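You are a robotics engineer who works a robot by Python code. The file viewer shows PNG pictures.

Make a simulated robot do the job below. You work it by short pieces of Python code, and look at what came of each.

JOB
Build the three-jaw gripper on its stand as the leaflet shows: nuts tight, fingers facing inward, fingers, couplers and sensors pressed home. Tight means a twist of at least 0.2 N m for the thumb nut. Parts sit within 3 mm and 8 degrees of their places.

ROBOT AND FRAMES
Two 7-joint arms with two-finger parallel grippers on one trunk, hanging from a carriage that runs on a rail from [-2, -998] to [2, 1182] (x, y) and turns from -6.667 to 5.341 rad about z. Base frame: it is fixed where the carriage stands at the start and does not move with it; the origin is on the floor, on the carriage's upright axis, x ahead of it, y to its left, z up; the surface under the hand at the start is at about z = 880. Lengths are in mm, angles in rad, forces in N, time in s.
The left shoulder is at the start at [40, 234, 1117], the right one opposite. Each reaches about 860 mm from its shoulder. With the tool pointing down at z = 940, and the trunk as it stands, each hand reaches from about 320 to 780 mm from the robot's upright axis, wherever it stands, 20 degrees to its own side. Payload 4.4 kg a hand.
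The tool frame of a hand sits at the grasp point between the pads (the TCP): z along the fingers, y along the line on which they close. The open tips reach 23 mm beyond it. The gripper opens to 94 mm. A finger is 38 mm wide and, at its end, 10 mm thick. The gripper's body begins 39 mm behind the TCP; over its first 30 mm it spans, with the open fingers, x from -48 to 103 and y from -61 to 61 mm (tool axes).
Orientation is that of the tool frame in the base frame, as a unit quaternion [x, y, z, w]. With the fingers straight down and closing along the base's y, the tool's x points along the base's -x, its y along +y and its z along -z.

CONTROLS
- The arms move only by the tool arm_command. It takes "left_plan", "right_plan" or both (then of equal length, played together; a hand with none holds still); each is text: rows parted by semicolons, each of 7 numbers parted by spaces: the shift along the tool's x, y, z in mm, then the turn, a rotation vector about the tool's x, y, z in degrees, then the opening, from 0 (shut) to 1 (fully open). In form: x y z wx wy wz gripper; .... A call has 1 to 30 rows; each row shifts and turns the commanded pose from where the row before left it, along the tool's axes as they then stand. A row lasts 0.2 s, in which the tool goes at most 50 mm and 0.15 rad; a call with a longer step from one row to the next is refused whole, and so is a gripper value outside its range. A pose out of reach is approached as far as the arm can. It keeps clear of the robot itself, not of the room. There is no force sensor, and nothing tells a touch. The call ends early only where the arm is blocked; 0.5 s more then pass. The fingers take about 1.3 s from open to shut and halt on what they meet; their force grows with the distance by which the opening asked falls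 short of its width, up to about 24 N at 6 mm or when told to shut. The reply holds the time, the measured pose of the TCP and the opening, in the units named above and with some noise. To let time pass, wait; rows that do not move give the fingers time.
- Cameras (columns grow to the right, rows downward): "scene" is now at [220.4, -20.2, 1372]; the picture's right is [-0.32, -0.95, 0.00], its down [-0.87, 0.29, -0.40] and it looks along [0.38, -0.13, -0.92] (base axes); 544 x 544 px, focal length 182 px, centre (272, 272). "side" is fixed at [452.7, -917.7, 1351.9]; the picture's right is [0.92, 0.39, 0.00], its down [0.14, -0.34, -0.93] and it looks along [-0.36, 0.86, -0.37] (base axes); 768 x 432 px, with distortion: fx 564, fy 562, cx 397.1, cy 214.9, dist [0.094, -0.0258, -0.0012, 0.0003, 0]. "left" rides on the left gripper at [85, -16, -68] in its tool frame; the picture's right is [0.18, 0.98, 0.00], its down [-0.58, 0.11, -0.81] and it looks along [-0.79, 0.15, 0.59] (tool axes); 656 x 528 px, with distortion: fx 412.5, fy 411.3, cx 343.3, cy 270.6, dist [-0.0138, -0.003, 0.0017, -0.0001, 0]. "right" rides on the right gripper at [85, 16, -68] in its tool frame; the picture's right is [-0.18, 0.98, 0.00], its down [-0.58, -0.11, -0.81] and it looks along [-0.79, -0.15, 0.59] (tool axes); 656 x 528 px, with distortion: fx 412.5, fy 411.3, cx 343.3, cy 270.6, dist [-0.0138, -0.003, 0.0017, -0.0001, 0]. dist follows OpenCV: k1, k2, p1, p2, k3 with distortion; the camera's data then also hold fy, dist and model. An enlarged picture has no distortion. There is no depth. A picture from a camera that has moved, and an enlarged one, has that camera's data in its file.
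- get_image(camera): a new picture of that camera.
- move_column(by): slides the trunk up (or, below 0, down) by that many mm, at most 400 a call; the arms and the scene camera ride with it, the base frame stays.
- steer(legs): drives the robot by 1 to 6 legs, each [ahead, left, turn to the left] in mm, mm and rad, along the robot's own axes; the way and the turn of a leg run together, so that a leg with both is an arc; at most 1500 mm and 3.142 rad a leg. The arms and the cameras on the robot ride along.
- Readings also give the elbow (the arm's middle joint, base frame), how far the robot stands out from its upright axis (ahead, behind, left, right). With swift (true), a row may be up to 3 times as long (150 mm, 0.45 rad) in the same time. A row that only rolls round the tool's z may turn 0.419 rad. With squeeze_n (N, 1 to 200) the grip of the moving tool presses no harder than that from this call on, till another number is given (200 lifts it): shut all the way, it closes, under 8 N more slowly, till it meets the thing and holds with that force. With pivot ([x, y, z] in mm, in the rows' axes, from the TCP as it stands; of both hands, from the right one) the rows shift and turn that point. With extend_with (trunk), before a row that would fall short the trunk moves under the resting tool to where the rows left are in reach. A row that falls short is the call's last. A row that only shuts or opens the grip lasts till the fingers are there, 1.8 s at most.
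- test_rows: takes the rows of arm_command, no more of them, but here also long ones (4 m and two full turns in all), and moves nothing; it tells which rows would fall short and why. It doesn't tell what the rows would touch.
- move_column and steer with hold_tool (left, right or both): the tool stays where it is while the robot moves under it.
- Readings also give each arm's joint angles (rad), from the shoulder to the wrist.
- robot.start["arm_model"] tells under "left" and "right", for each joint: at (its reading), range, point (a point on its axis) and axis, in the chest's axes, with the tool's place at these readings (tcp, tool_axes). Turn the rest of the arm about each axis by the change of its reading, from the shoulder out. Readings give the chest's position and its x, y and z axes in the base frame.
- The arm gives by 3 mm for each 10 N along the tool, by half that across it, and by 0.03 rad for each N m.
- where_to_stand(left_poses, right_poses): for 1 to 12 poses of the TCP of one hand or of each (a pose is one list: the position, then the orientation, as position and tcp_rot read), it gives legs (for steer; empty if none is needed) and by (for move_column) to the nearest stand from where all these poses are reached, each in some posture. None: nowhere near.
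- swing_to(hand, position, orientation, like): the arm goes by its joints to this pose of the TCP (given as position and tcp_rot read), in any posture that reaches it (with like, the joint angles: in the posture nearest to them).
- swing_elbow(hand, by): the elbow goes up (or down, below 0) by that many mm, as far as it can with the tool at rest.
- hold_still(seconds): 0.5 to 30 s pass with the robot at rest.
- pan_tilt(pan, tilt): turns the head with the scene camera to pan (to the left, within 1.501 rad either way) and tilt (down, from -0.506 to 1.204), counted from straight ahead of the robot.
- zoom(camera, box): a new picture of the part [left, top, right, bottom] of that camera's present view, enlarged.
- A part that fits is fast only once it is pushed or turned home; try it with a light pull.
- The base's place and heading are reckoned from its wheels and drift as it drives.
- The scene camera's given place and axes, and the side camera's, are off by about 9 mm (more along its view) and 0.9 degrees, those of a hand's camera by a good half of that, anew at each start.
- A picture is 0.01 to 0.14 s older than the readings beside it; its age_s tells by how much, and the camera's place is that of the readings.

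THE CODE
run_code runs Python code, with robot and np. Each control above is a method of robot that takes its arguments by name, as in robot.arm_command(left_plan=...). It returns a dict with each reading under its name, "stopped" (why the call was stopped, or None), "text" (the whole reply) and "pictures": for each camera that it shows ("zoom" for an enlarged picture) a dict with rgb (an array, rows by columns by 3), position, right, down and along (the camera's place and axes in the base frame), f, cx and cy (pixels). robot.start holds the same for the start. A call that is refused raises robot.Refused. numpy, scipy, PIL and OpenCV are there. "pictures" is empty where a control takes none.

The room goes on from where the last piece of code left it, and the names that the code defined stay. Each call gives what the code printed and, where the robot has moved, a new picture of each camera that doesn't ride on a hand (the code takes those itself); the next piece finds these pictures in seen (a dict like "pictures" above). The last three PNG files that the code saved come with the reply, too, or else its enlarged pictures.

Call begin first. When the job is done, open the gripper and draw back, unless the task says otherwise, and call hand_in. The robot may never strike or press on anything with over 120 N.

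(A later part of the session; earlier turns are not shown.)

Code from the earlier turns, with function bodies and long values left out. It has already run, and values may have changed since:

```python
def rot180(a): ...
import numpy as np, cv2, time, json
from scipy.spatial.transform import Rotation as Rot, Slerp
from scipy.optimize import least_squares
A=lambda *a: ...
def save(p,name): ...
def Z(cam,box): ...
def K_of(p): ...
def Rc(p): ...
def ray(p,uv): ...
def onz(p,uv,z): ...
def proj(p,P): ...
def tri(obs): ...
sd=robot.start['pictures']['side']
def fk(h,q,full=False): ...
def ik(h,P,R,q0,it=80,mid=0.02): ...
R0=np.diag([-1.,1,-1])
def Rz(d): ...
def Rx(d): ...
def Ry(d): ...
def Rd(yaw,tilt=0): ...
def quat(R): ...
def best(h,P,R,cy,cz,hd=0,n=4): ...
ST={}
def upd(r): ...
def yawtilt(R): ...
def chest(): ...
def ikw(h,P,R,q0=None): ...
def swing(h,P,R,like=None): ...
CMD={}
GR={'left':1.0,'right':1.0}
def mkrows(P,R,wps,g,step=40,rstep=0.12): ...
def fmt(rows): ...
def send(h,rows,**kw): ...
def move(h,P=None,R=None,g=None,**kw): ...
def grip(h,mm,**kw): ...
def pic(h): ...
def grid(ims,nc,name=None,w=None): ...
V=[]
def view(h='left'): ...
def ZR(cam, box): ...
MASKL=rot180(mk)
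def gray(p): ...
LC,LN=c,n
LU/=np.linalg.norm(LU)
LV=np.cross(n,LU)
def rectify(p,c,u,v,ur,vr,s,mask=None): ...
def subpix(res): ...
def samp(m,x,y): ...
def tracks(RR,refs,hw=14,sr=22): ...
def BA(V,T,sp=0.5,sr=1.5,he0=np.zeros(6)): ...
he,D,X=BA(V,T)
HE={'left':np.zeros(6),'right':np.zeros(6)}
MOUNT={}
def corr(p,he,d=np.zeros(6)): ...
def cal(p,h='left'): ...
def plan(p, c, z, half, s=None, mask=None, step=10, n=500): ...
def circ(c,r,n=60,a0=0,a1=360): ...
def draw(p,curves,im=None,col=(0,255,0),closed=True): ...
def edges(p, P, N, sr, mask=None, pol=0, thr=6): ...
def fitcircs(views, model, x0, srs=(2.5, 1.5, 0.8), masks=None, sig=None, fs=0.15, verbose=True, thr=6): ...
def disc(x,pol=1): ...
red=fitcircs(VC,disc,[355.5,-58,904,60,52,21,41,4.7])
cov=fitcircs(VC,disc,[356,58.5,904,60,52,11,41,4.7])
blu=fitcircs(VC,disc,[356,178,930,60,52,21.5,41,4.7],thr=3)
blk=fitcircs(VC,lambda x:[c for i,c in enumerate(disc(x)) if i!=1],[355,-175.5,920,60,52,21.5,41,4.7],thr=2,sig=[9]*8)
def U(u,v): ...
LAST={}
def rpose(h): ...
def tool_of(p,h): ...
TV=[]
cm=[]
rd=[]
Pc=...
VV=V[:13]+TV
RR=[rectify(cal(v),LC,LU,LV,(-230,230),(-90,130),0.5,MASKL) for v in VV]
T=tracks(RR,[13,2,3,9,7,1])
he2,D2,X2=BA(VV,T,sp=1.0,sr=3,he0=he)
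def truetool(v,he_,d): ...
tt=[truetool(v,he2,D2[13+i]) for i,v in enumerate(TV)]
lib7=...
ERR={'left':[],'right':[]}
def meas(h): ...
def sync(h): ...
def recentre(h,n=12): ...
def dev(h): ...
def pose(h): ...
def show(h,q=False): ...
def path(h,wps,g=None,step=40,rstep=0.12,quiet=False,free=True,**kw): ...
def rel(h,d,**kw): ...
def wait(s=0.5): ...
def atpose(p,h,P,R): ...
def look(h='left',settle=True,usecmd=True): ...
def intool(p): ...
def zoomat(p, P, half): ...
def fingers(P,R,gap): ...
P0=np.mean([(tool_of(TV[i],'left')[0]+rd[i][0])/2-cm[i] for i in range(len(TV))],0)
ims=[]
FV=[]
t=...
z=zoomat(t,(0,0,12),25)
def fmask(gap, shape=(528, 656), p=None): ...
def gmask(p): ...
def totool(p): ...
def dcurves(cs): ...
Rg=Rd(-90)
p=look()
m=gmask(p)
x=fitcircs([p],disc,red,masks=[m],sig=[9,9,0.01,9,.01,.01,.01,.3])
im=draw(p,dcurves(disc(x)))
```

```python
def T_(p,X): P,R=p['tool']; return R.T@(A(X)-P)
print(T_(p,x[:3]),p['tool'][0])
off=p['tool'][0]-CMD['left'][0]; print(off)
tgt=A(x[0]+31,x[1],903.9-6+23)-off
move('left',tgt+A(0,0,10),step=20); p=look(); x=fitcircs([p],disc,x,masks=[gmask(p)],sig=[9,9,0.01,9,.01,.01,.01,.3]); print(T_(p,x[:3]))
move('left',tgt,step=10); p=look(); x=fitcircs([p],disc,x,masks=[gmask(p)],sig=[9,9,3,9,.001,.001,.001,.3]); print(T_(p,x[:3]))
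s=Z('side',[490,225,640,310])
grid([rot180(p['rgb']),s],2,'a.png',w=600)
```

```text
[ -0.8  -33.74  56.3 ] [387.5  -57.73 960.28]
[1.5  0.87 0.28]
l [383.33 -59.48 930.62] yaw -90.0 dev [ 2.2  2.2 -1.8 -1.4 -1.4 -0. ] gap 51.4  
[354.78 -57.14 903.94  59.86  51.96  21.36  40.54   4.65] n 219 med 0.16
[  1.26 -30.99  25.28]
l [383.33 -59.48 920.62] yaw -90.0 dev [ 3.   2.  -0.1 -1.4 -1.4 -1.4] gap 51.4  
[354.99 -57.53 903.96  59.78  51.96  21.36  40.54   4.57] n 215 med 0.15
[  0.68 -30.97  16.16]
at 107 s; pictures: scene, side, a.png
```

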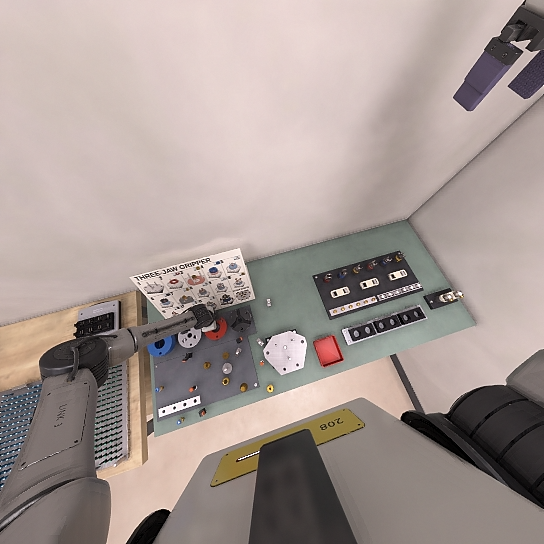

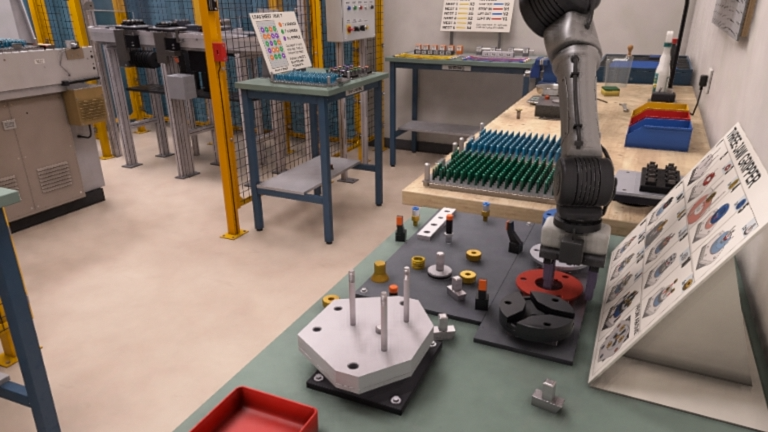

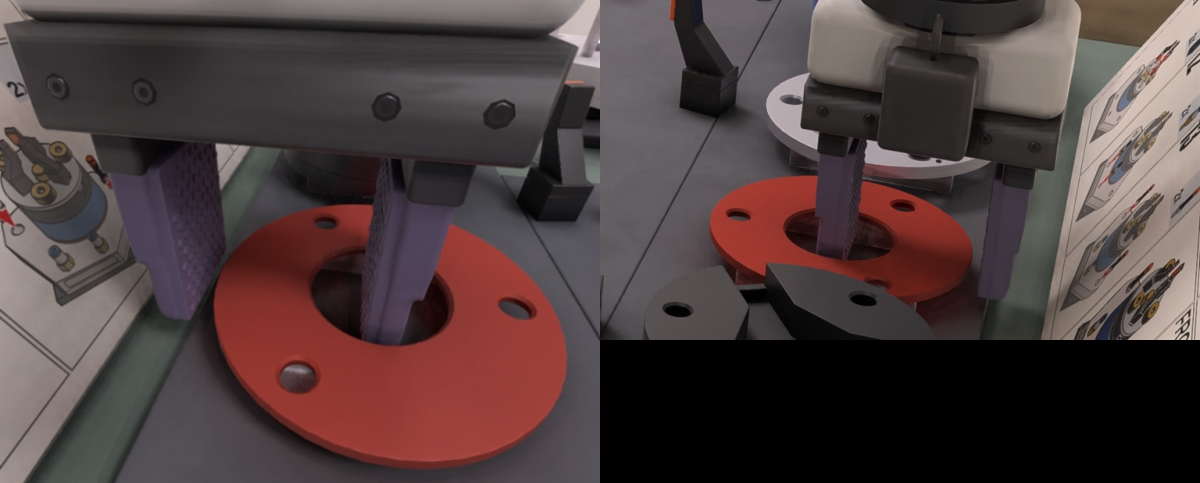

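```python
grip('left',0,squeeze_n=15); rel('left',(0,0,12),step=6); p=look(); t=intool(p)
def fitdisc_tool(t,c,ang,geo,gap,srs=(3,1.5,0.8),thr=6,model=disc):
    # free 6-dof pose of a disc in the tool frame; frame Rl has z up out of the disc's top
    Rl=R0.copy(); c=A(c); m=fmask(gap,p=t); x=np.r_[np.zeros(5),ang]
    def frame(x): return c+x[:3],Rl@Rot.from_rotvec(np.r_[x[3:5],0]).as_matrix()
    def inl(x):
        o,R=frame(x); q=dict(t); q.update(position=R.T@(t['position']-o),right=R.T@t['right'],down=R.T@t['down'],along=R.T@t['along']); return q
    for sr in srs:
        q=inl(x); ob=[]
        for ci,k in enumerate(model([0,0,0,x[5]]+list(geo))):
            P=circ(k[:3],k[3],int(min(120,max(24,k[3]*5))),*(k[5:7] if len(k)>5 else(0,360))); i,uv=edges(q,P,(P-A(k[:3]))/k[3],min(sr,.7*k[3]),m,k[4],thr)
            if len(i)>3: ob.append((ci,ray(t,uv)))
        def f(x):
            o,R=frame(x); O=R.T@(t['position']-o); M=model([0,0,0,x[5]]+list(geo)); e=[]
            for ci,v in ob:
                v=v@R; k=M[ci]; Q=O+v*((k[2]-O[2])/v[:,2])[:,None]; e.append(np.hypot(Q[:,0]-k[0],Q[:,1]-k[1])-k[3])
            return np.concatenate(e)
        s=least_squares(f,x,loss='cauchy',f_scale=0.15*max(1,sr)); x=s.x
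    o,R=frame(x); print('in tool',o,'tilt deg',np.degrees(x[3:5]),'ang %.2f'%x[5],len(s.fun),'med %.2f'%np.median(np.abs(s.fun)))
    return o,R@Rz(x[5]),draw(inl(x),dcurves(model([0,0,0,x[5]]+list(geo))))
o,Ro,im=fitdisc_tool(t,(0,-31,16.2),150,[51.96,21.5,40.8,4.7],ST['left_finger_gap'])
grid([rot180(im),Z('side',[490,225,640,310])],2,'a.png',w=600)
```

```text
gap 39.9
l [383.33 -59.48 932.62] yaw -90.0 dev [ 3.1  1.1 -1.2 -2.8 -2.8 -0. ] gap 39.9  
in tool [  0.26 -31.81  16.68] tilt deg [-0.36 -0.97] ang 149.32 197 med 0.18
at 115 s; pictures: scene, side, a.png
```

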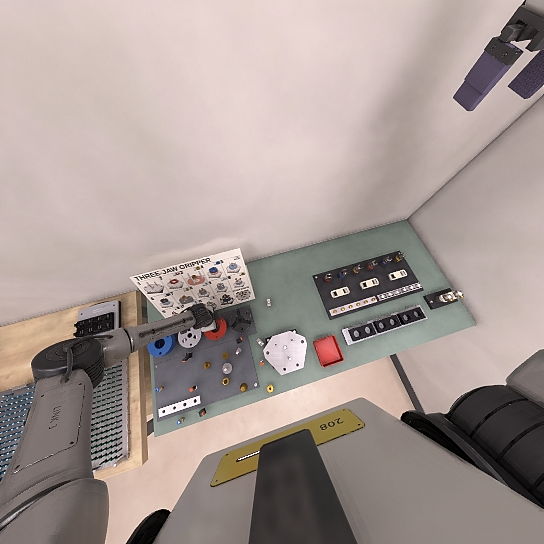

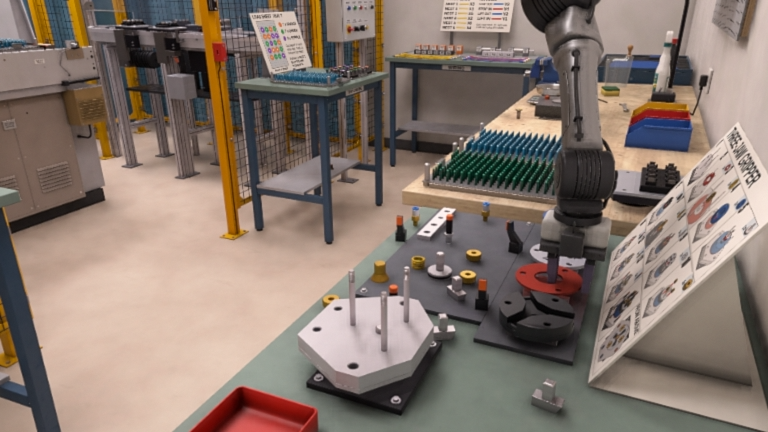

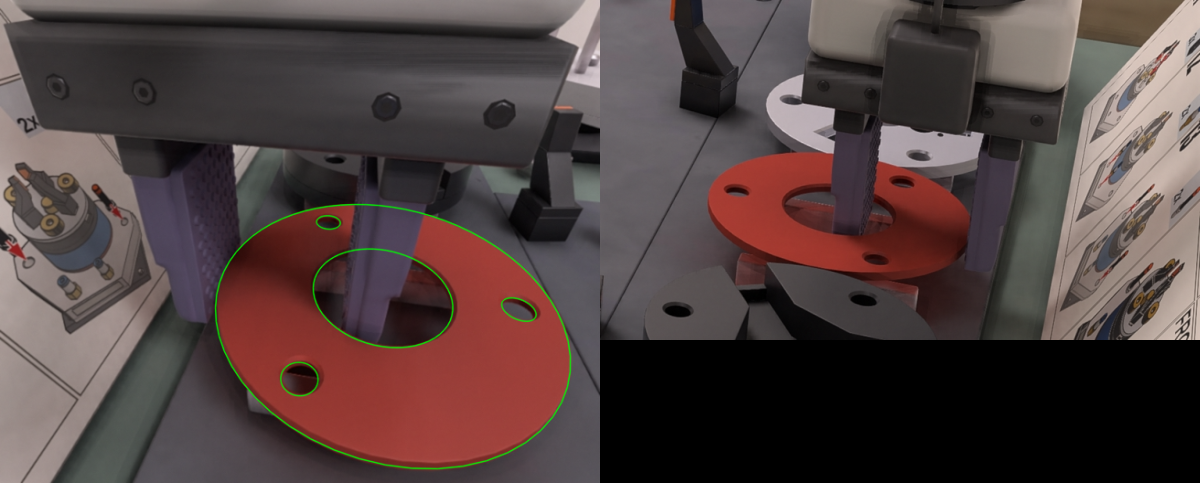

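```python
SC=A(184.4,-339.3); ZP=935.4; ZS=1014.4
STUD=[SC+40.8*A(np.cos(a),np.sin(a)) for a in np.radians([60,180,300])]
SOCK={'hL':A(184.3,-261.3),'hR':A(184.2,-417),'hFR':A(105.8,-366.3),'hFL':A(105.7,-311.8)}
def standm(x):
    cx,cy,z,a=x[:4]; o=[]
    for l in [(0,x[4]),(0,-x[4]),(-x[5],-x[6]),(-x[5],x[6])]:
        v=Rz(a)[:2,:2]@A(l); o.append((cx+v[0],cy+v[1],z,x[7] if l[0]==0 else x[8],1))
    return o
SV=[cal(v) for v in V[13:17]]
stx=fitcircs(SV,standm,[184.4,-339.3,935.4,0,77.8,78.6,27.3,6,5.5])
for p in SV: fitcircs([p],standm,stx,sig=[9,9,.001,.001,.001,.001,.001,.01,.01])
path('left',[((383,-59.5,1065),None),((SC[0]+31.5,SC[1],1065),None)],step=30)
move('left',(SC[0]+31.5,SC[1],1040),step=15); p=look()
im=draw(p,dcurves(standm(stx))+[circ((*s,ZS),3.4) for s in STUD]+[circ((*s,ZP),3.4) for s in STUD])
grid([rot180(im),Z('side',[320,225,450,320])],2,'a.png',w=700)
```

```text
[ 184.04 -338.79  935.65   -0.23   77.64   78.32   27.88    6.21    5.37] n 248 med 0.22
[ 183.52 -338.74  935.65   -0.23   77.64   78.32   27.88    6.32    5.37] n 61 med 0.07
[ 184.08 -337.82  935.65   -0.23   77.64   78.32   27.88    6.22    5.37] n 107 med 0.18
[ 184.14 -338.87  935.65   -0.23   77.64   78.32   27.88    6.21    5.37] n 112 med 0.09
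[ 184.5  -340.67  935.65   -0.23   77.64   78.32   27.88    6.21    5.37] n 81 med 0.09
l [ 215.9 -339.3 1065. ] yaw -90.0 dev [ 3.2  2.5 -1.7  0.  -2.8 -0. ] gap 39.9  
l [ 215.9 -339.3 1040. ] yaw -90.0 dev [ 1.8  2.  -0.8 -2.8 -2.8 -1.4] gap 39.9
at 123 s; pictures: scene, side, a.png
```

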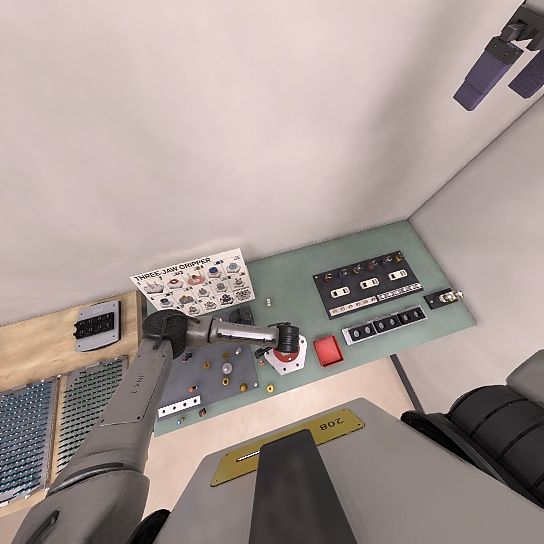

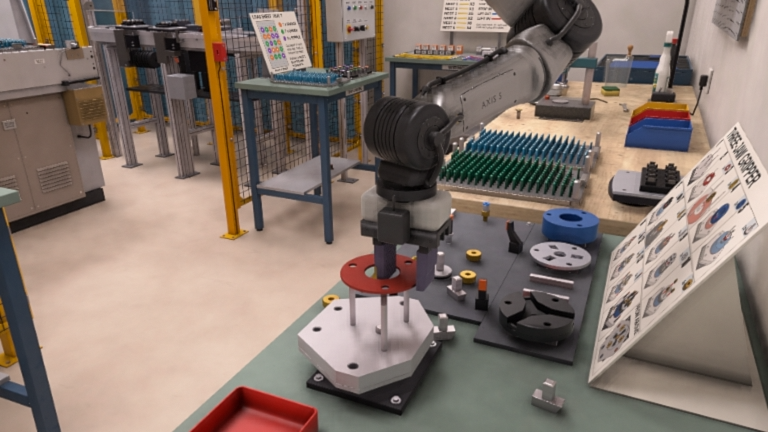

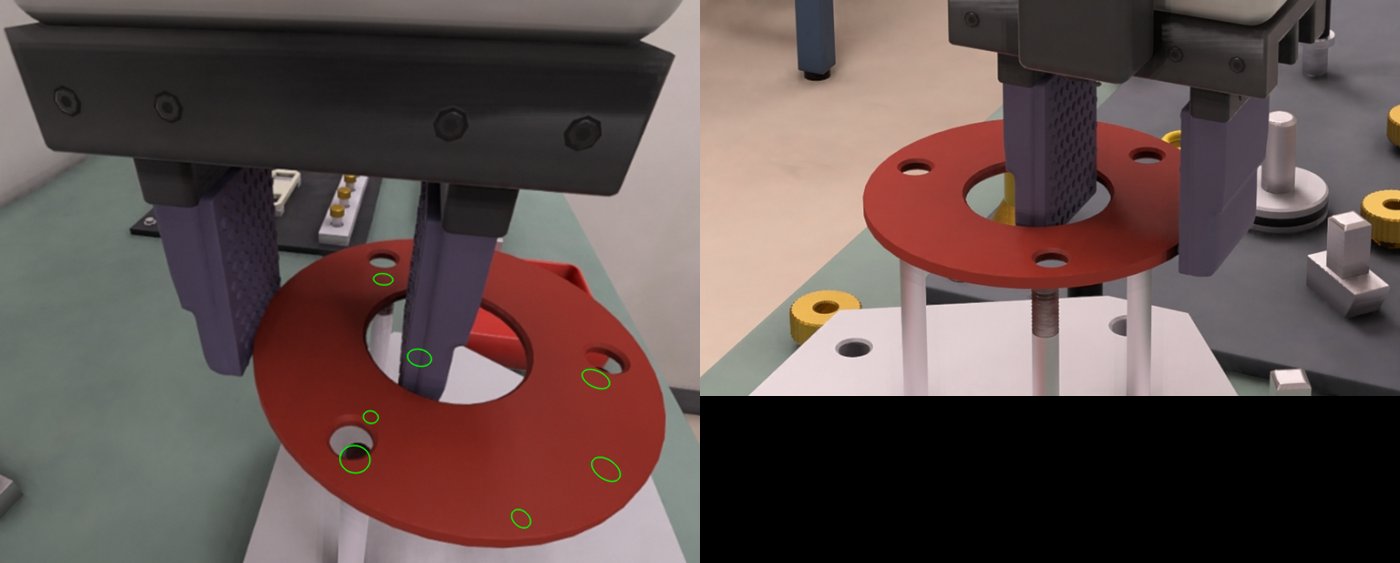

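```python
recentre('left',7)
SC=A(184.1,-338.9); STUD=[SC+40.8*A(np.cos(a),np.sin(a)) for a in np.radians([60,180,300])]
Rg=Rd(-89.7); Pg=A(*SC,0)-Rg@A(0.3,-31.6,0)
move('left',(Pg[0],Pg[1],1036),Rg,step=5); p=look()
def studviews(p,z,half=14):
    return [rot180(draw(q:=zoomat(p,(*s,z),half),[circ((*s,ZS),2.6)])) for s in STUD]
ims=studviews(p,1017)
grid(ims+[Z('side',[335,250,425,310])],2,'a.png',w=520)
```

```text
recentred by [ 2.55  1.72 -0.74 -1.82 -2.22 -0.61] 7
l [ 215.7  -339.03 1036.  ] yaw -89.7 dev [-1.3 -1.2 -0.3 -2.8 -2.8 -6.6] gap 39.8
at 129 s; pictures: scene, side, a.png
```

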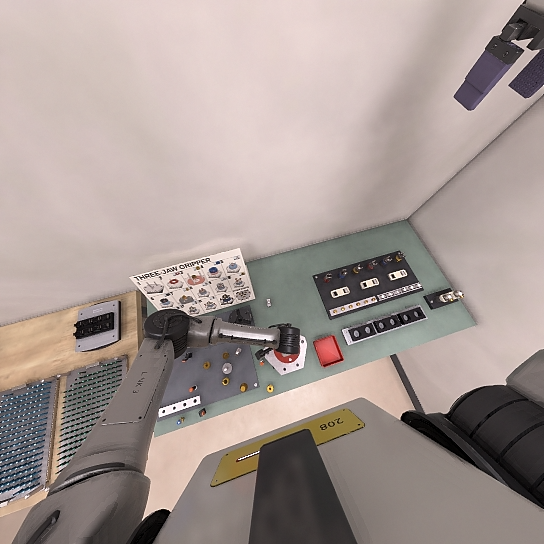

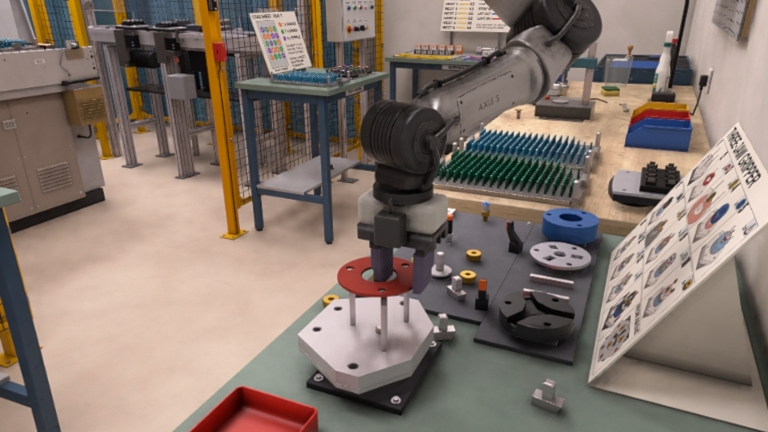

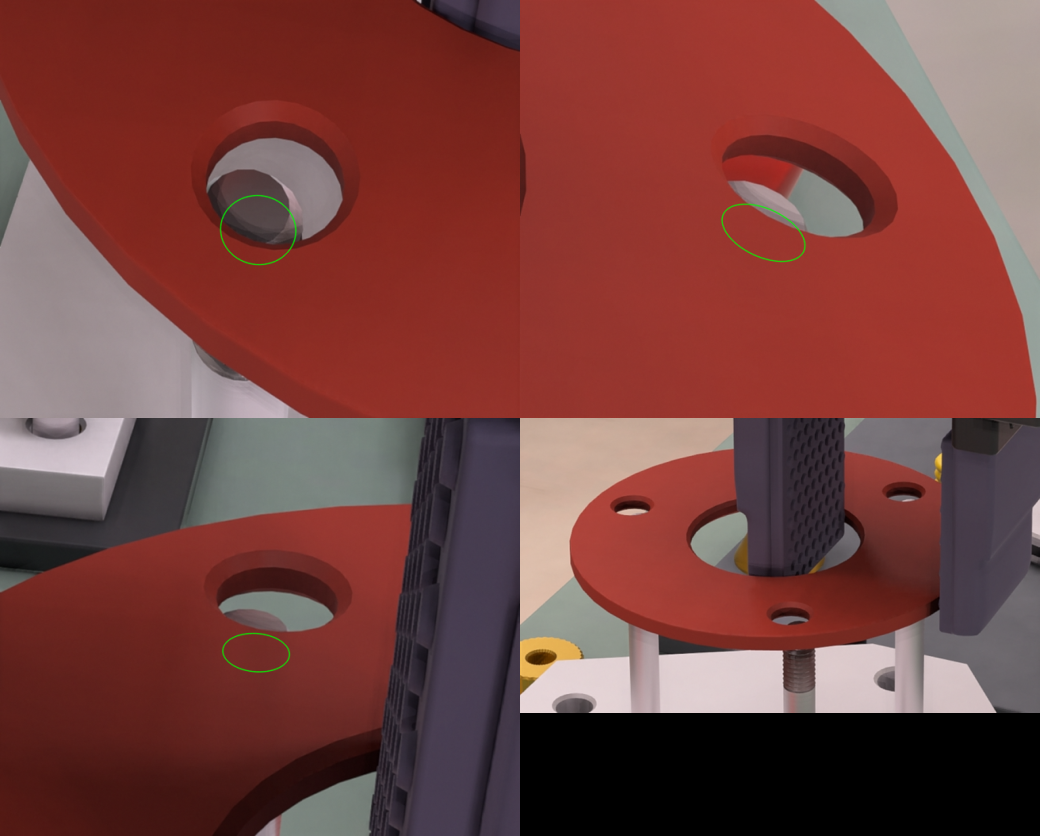

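```python
def px(q,u,v,w):  # pixel of a 180-turned picture shown at width w -> raw pixel
    H,W=q['rgb'].shape[:2]; s=W/w; return (W-1-((u+.5)*s-.5),H-1-((v+.5)*s-.5))
qs=[zoomat(p,(*s,1017),14) for s in STUD]
zt=p['tool'][0][2]-16.5; print(zt)
H=[onz(q,px(q,*uv,520),zt) for q,uv in zip(qs,[(275.5,175),(806-520,175),(278.5,590-418)])]
print(H,np.mean(H,0)); print([np.linalg.norm(H[i]-H[i-1]) for i in range(3)])
for zs in (1014.4,1015.4,1016.4): print(zs,onz(qs[0],px(qs[0],252,204,520),zs),onz(qs[1],px(qs[1],763-520,209,520),zs),onz(qs[2],px(qs[2],253,629-418,520),zs))
```

```text
1019.0185657230127
[array([ 203.59, -304.84, 1019.02]), array([ 141.7 , -340.18, 1019.02]), array([ 203.22, -376.28, 1019.02])] [ 182.84 -340.43 1019.02]
[np.float64(71.43388544208763), np.float64(71.2637694439221), np.float64(71.33057355291447)]
1014.4 [ 205.19 -305.36 1014.4 ] [ 142.65 -341.15 1014.4 ] [ 205.01 -377.32 1014.4 ]
1015.4 [ 205.11 -304.72 1015.4 ] [ 143.28 -340.1  1015.4 ] [ 204.93 -375.86 1015.4 ]
1016.4 [ 205.02 -304.08 1016.4 ] [ 143.9  -339.06 1016.4 ] [ 204.85 -374.4  1016.4 ]
at 132 s; pictures: 262_zoom.png, 263_zoom.png, 264_zoom.png
```

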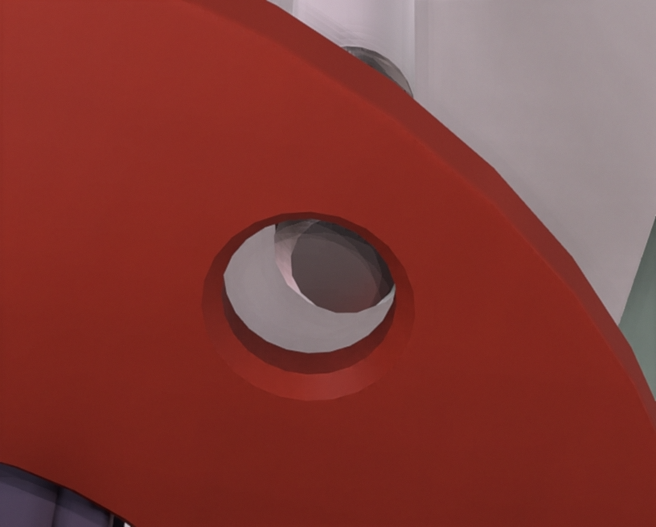

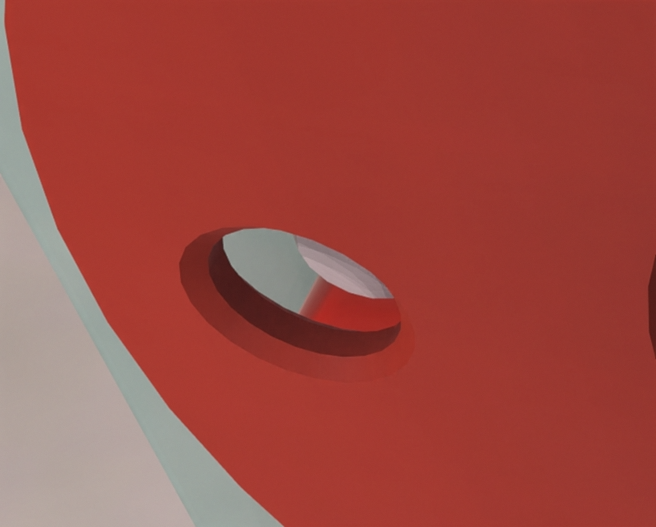

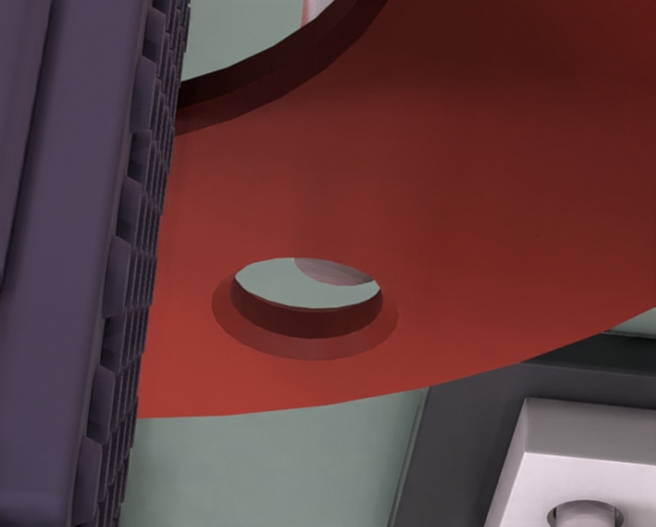

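```python
rel('left',(1.2,0.3,0)); rel('left',(0,0,-9),step=2,free=False); p=look(); print(dev('left'))
grid([rot180(p['rgb']),Z('side',[335,250,425,310])],2,'a.png',w=600)
```

```text
l [ 216.9  -338.73 1036.  ] yaw -89.7 dev [-2.2 -1.1 -0.2 -2.8 -2.8 -6.6] gap 39.8  
l [ 216.9  -338.73 1027.  ] yaw -89.7 dev [-2.3 -1.  -0.9 -2.8 -2.8 -5.2] gap 39.8  
[-2.01 -1.93 -0.58 -2.71 -2.14 -4.88]
at 137 s; pictures: scene, side, a.png
```

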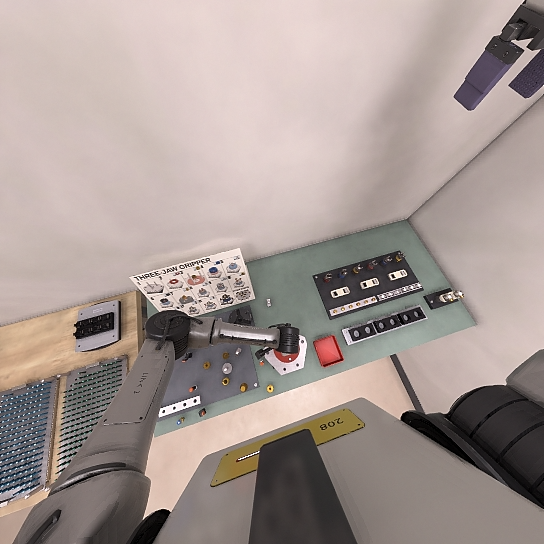

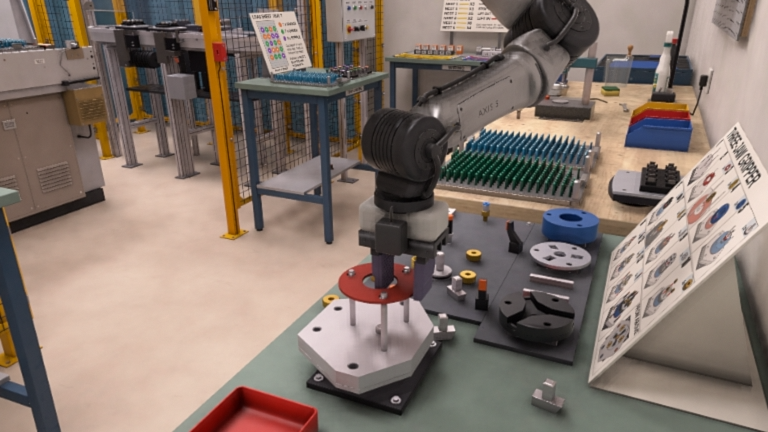

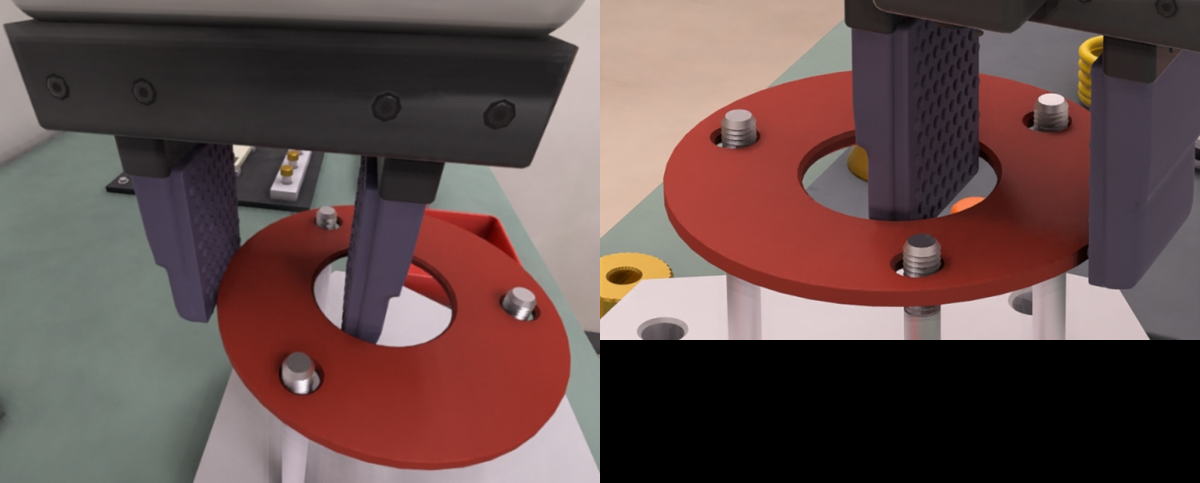

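```python
move('left',pose('left')[0]*A(1,1,0)+A(0.3,0.3,982),step=6,free=False)
grip('left',52); move('left',pose('left')[0]*A(1,1,0)+A(0,0,1060),step=20)
move('left',(184,-320,1070),Rd(-90,12)); p=look(); m=gmask(p)
x=fitcircs([p],disc,[*SC,938.6,60,52,21.5,40.8,5.2],masks=[m],sig=[9,9,3,9,.001,.001,.001,.3])
fitcircs([p],standm,stx,masks=[m],sig=[9,9,.001,.001,.001,.001,.001,.01,.01])
grid([rot180(p['rgb']),Z('side',[320,270,450,370])],2,'a.png',w=600)
```

```text
l [ 217.2  -338.43  982.  ] yaw -89.7 dev [-1.8  0.5 -0.2 -2.8 -2.8 -6.6] gap 39.8  
gap 51.6
l [ 217.2  -338.43 1060.  ] yaw -89.7 dev [-2.3  0.4 -0.5 -2.8 -2.8 -5.2] gap 51.6  
l [ 184. -320. 1070.] yaw -90.0 dev [-1.6 -1.4  2.6  1.7 -1.7  2.7] gap 51.6  
[ 183.38 -339.34  940.13   59.59   52.     21.5    40.8     5.66] n 194 med 0.15
[ 183.22 -339.42  935.65   -0.23   77.64   78.32   27.88    6.21    5.36] n 78 med 0.10
at 145 s; pictures: scene, side, a.png
```

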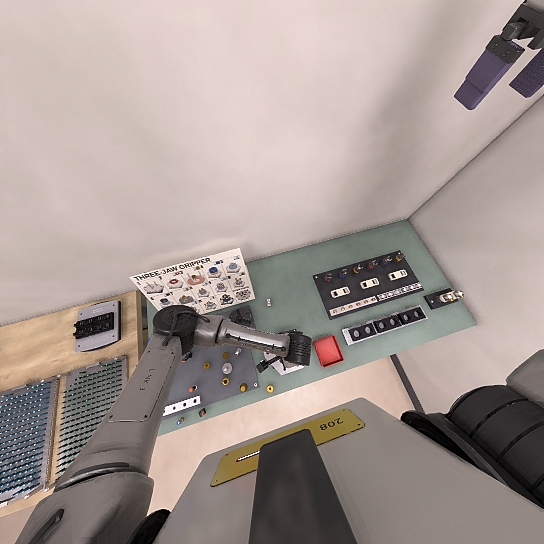

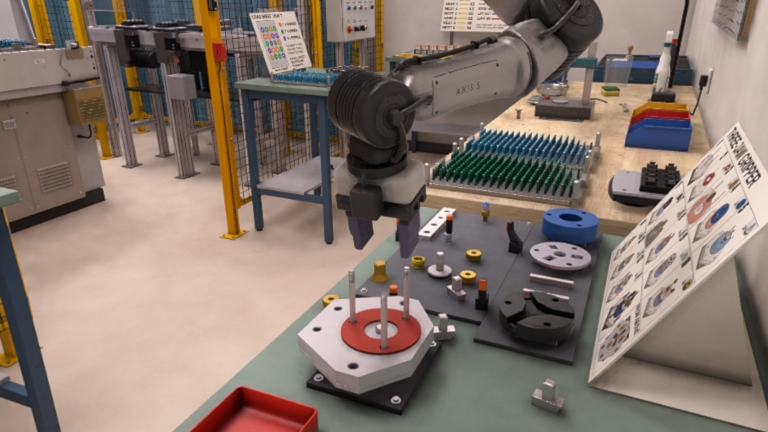

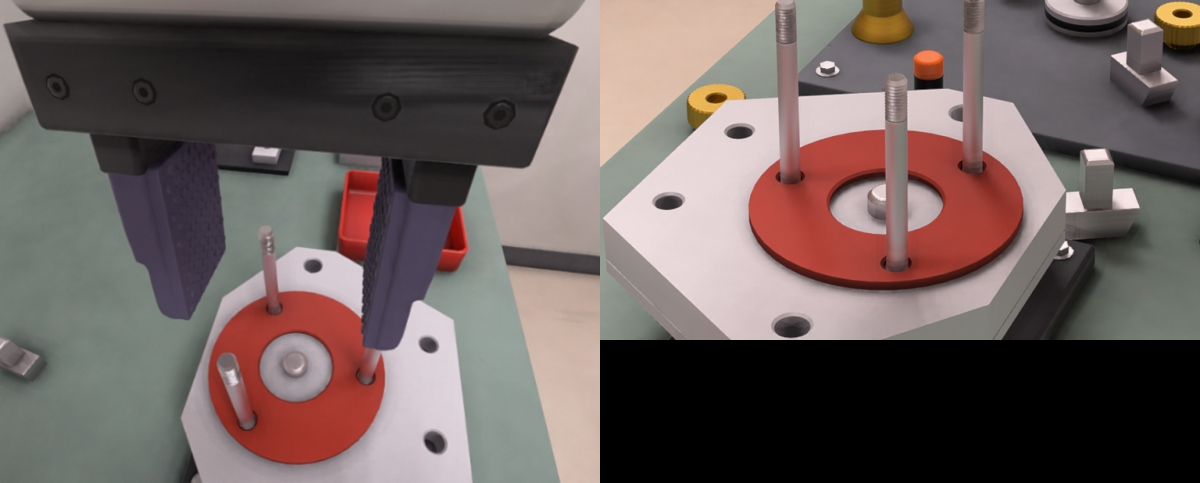

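```python
def pxu(q,u,v,w):
    H,W=q['rgb'].shape[:2]; s=W/w; return ((u+.5)*s-.5,(v+.5)*s-.5)
z1=Z('side',[320,270,450,370]); z2=Z('side',[490,195,620,335])
so=standm(stx)
obs=[(z1,pxu(z1,139,131,600),so[3][:3]),(z1,pxu(z1,68,201,600),so[2][:3]),(z1,pxu(z1,192,326,600),so[1][:3]),(z1,pxu(z1,297,78,600),(*STUD[2],1014.8)),(sd,(560,253.7),cov[:3]),(sd,(570,216.5),blu[:3])]
f=lambda h:np.r_[np.concatenate([(proj(corr(q,h),X)-uv)*500/q['f'] for q,uv,X in obs])/0.5,h/A(9,9,15,16,16,16)]
s=least_squares(f,np.zeros(6)); print(s.x,s.fun[:12]*.5)
HE['side']=s.x
def sideZ(P,half):
    p=corr(sd,HE['side']); uv=proj(sd,sd['position']+Rc(sd)@Rc(p).T@(A(P)-p['position'])); d=(A(P)-p['position'])@p['along']; hh=max(36,half*sd['f']/d); hw=hh*768/432
    u=np.clip(uv[0],hw,768-hw); v=np.clip(uv[1],hh,432-hh); z=Z('side',[u-hw,v-hh,u+hw,v+hh]); q=corr(z,HE['side']); q['cam']='side'; return q
cs=[k[:4]+(0,) for k in so]+[(*SC,938.6,52,0,40,140),(*SC,938.6,21.5,0)]; cs2=disc(cov)+disc(blu)[1:]+disc(blk)[2:]
for sr in (2.5,1.5,1):
    ob=[]
    for q,cc in((z1,cs),(z2,cs2)):
        qc=corr(q,HE['side'])
        for k in cc:
            P=circ(k[:3],k[3],30,*(k[5:7] if len(k)>5 else(0,360))); i,uv=edges(qc,P,(P-A(k[:3]))/k[3],sr,None,0,3)
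            if len(i)>3: ob.append((q,k,uv))
    def f(h):
        e=[]
        for q,k,uv in ob:
            Q=onz(corr(q,h),uv,k[2]); e.append(np.hypot(Q[:,0]-k[0],Q[:,1]-k[1])-k[3])
        return np.r_[np.concatenate(e),0.3*h/A(9,9,15,16,16,16)]
    s=least_squares(f,HE['side'],loss='cauchy',f_scale=0.5); HE['side']=s.x; print(s.x,np.median(np.abs(s.fun)))
grid([draw(corr(z1,HE['side']),dcurves(cs)+[circ((*s_,1014.8),2.6) for s_ in STUD]),draw(corr(z2,HE['side']),dcurves(cs2))],2,'b.png',w=640)
path('left',[((150,-150,1050),Rd(-45,10)),((115,-65,985),Rd(0,10))],g=1); pa=look()
za=[zoomat(pa,X,30) for X in[(124,-60,895),(174,-76,905)]]
move('left',(115,-75,985),Rd(-90,10)); pb=look()
zb=[zoomat(pb,X,30) for X in[(124,-60,895),(80,-125,900)]]
sz=sideZ((125,-90,900),35)
grid([rot180(z['rgb']) for z in za+zb]+[sz['rgb']],3,'a.png',w=520)
```

```text
[-3.94  2.88 17.99  2.13  4.1  -3.85] [ 0.    0.03  0.08  0.03 -0.   -0.15 -0.08  0.16 -0.18 -0.33  0.2   0.26]
[-2.27  2.89 16.26  2.87  2.32 -3.58] 0.45415744832684446
[-1.84  2.81 15.88  2.89  1.77 -3.6 ] 0.3696314065969144
[-2.07  2.91 16.09  3.11  2.   -3.26] 0.2912177304536101
l [115. -65. 985.] yaw 0.0 dev [-2.1 -0.8  1.5  2.3 -0.3  3.8] gap 94.0  
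l [115. -75. 985.] yaw -90.0 dev [-1.8 -0.3  0.6  1.2  2.8  0.2] gap 94.0
at 152 s; pictures: scene, side, b.png, a.png
```

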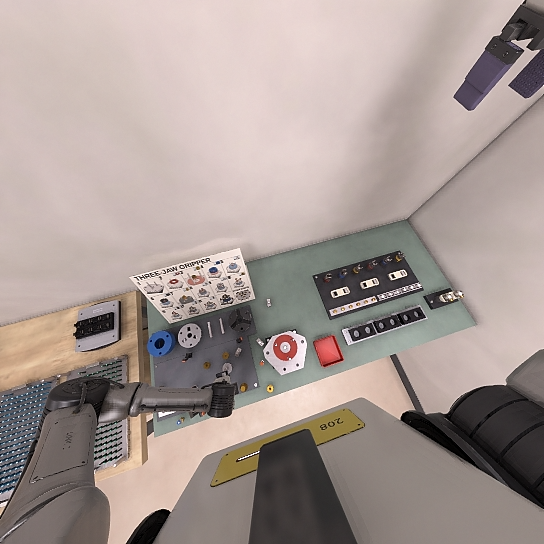

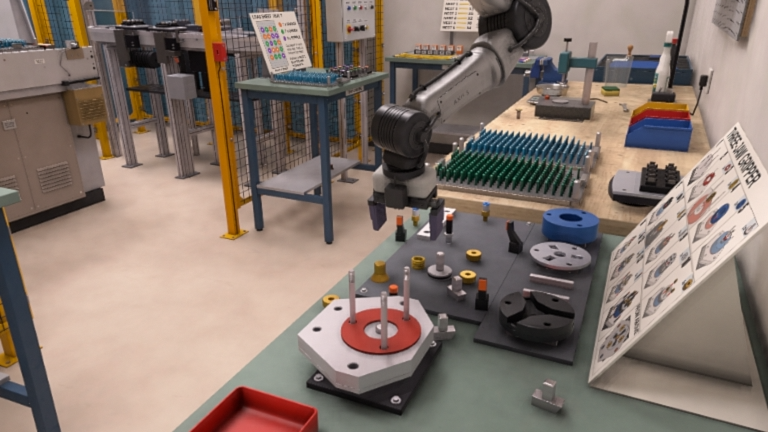

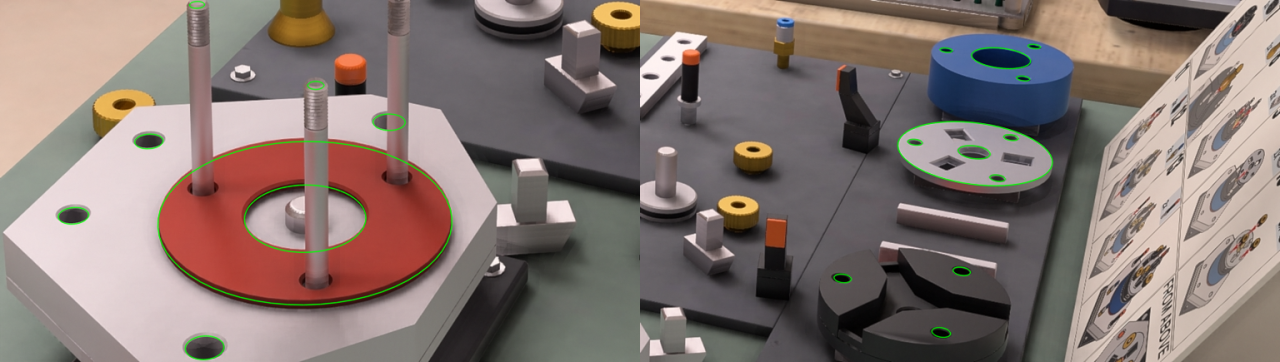

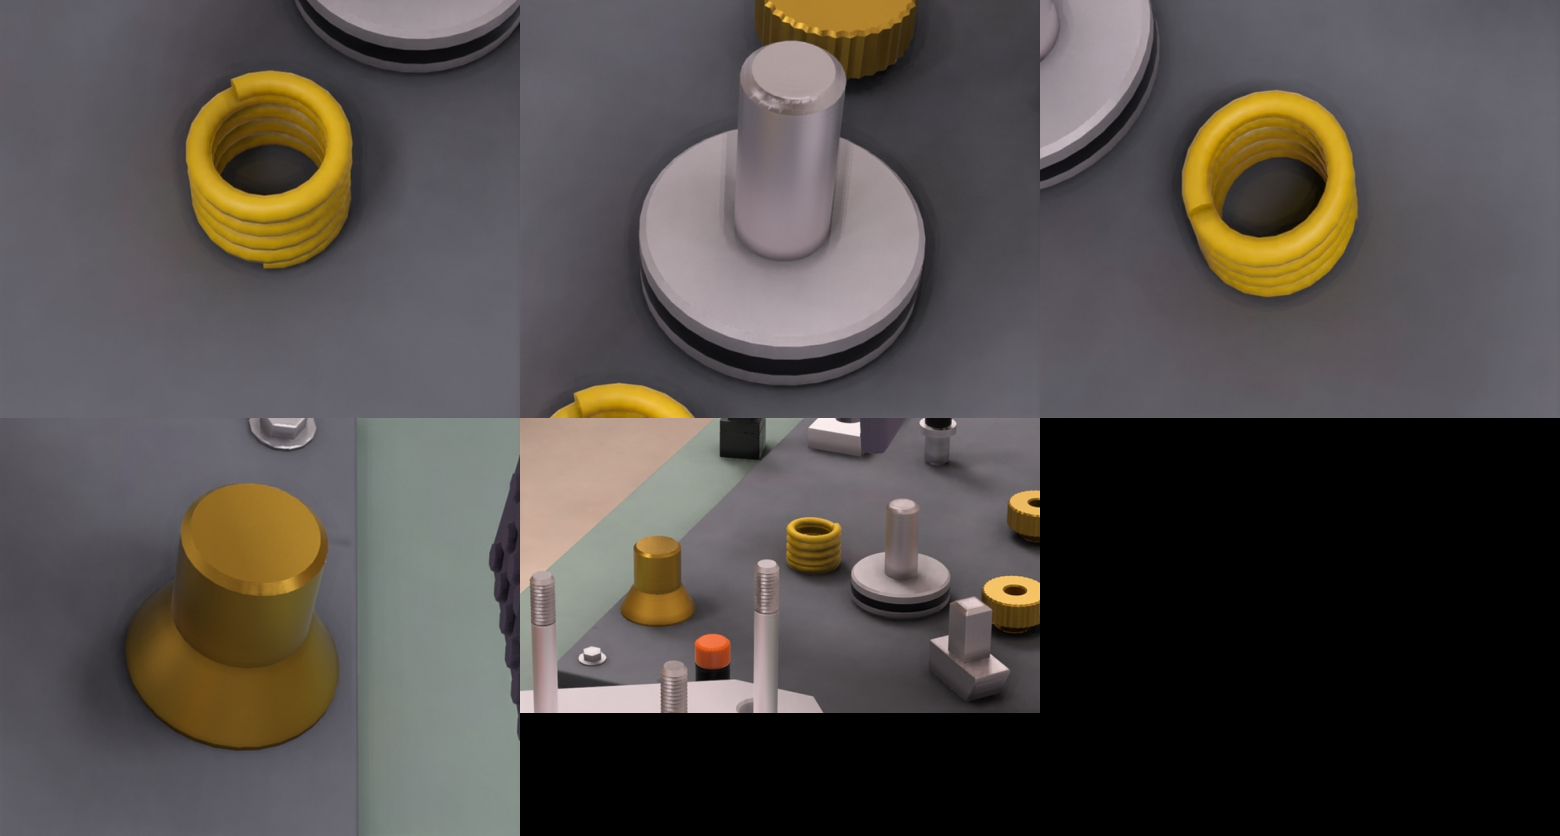

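```python
def O(q,u,v,w=520): return (q,pxu(q,u,v,w)) if q['cam'] in('side','scene') else (q,px(q,u,v,w))
def size(q,X,npx,w=520): return npx*q['rgb'].shape[1]/w*((A(X)-q['position'])@q['along'])/q['f']
def TR(n,*o):
    X,e=tri(o); print(n,X,A(e)); return X
spr=TR('spring top',O(za[0],269,146),O(zb[0],228,176),O(sz,293,110)); print('OD',size(za[0],spr,164),size(sz,spr,56),'ID',size(za[0],spr,110))
rod=TR('rod top',O(za[1],274,70),O(sz,382,87)); print('rod d',size(za[1],rod,105),size(sz,rod,32))
pis=TR('piston top',O(za[1],263,234),O(sz,381,154)); print('d',size(za[1],pis,285),size(sz,pis,99))
con=TR('cone top',O(zb[1],254,115),O(sz,137,126)); print('d',size(zb[1],con,147),size(sz,con,47),size(sz,con,74))
def zof(q,uv,xy):
    v=ray(q,uv)[0]; o=q['position']; t=((A(xy[:2])-o[:2])@v[:2])/(v[:2]@v[:2]); return o[2]+t*v[2]
print('spring bottom',zof(*O(sz,293,143),spr),'piston bottom',zof(*O(sz,381,176),pis),'cone bottom',zof(*O(sz,137,187),con),'cone shoulder',zof(*O(sz,137,163),con))
save(np.zeros((8,8,3),np.uint8),'n.png')
```

```text
spring top [128.48 -60.16 904.71] [0.68 0.87 0.85]
OD 23.398693915701326 24.40465297190147 ID 15.694245919067964
rod top [174.88 -76.53 931.94] [0.04 0.04]
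rod d 13.79442229704594 13.376832009780523
piston top [174.54 -76.31 899.79] [1.09 1.09]
d 41.82240729000315 41.9052295893571
cone top [  83.84 -125.81  918.65] [0.9 0.9]
d 20.053901395550806 19.556148961960204 30.79053240819266
spring bottom 889.050609304842 piston bottom 890.1256835519964 cone bottom 889.7952959531592 cone shoulder 901.0909599157812
at 152 s; pictures: n.png
```

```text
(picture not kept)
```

```python
move('left',(118,-60,975),Rd(20),g=40/94); p=look(); P,R=p['tool']
sz=sideZ(P+A(-20,0,35),70)
def box(P,R,x0,x1,y0,y1,z0,z1):
    c=lambda l:np.array(l,float)@R.T+P
    return [c([(x0,y0,z),(x1,y0,z),(x1,y1,z),(x0,y1,z)]) for z in(z0,z1)]+[c([(x,y,z0),(x,y,z1)]) for x in(x0,x1) for y in(y0,y1)]
m=box(P,R,-22,22,-61,61,-39,-62)+fingers(P,R,40)
grid([draw(sz,m),rot180(draw(p,m))],2,'a.png',w=760)
```

```text
l [118. -60. 975.] yaw 20.0 dev [-2.6  0.   2.5  6.6 -2.9 -1.3] gap 39.8
at 157 s; pictures: scene, side, a.png
```

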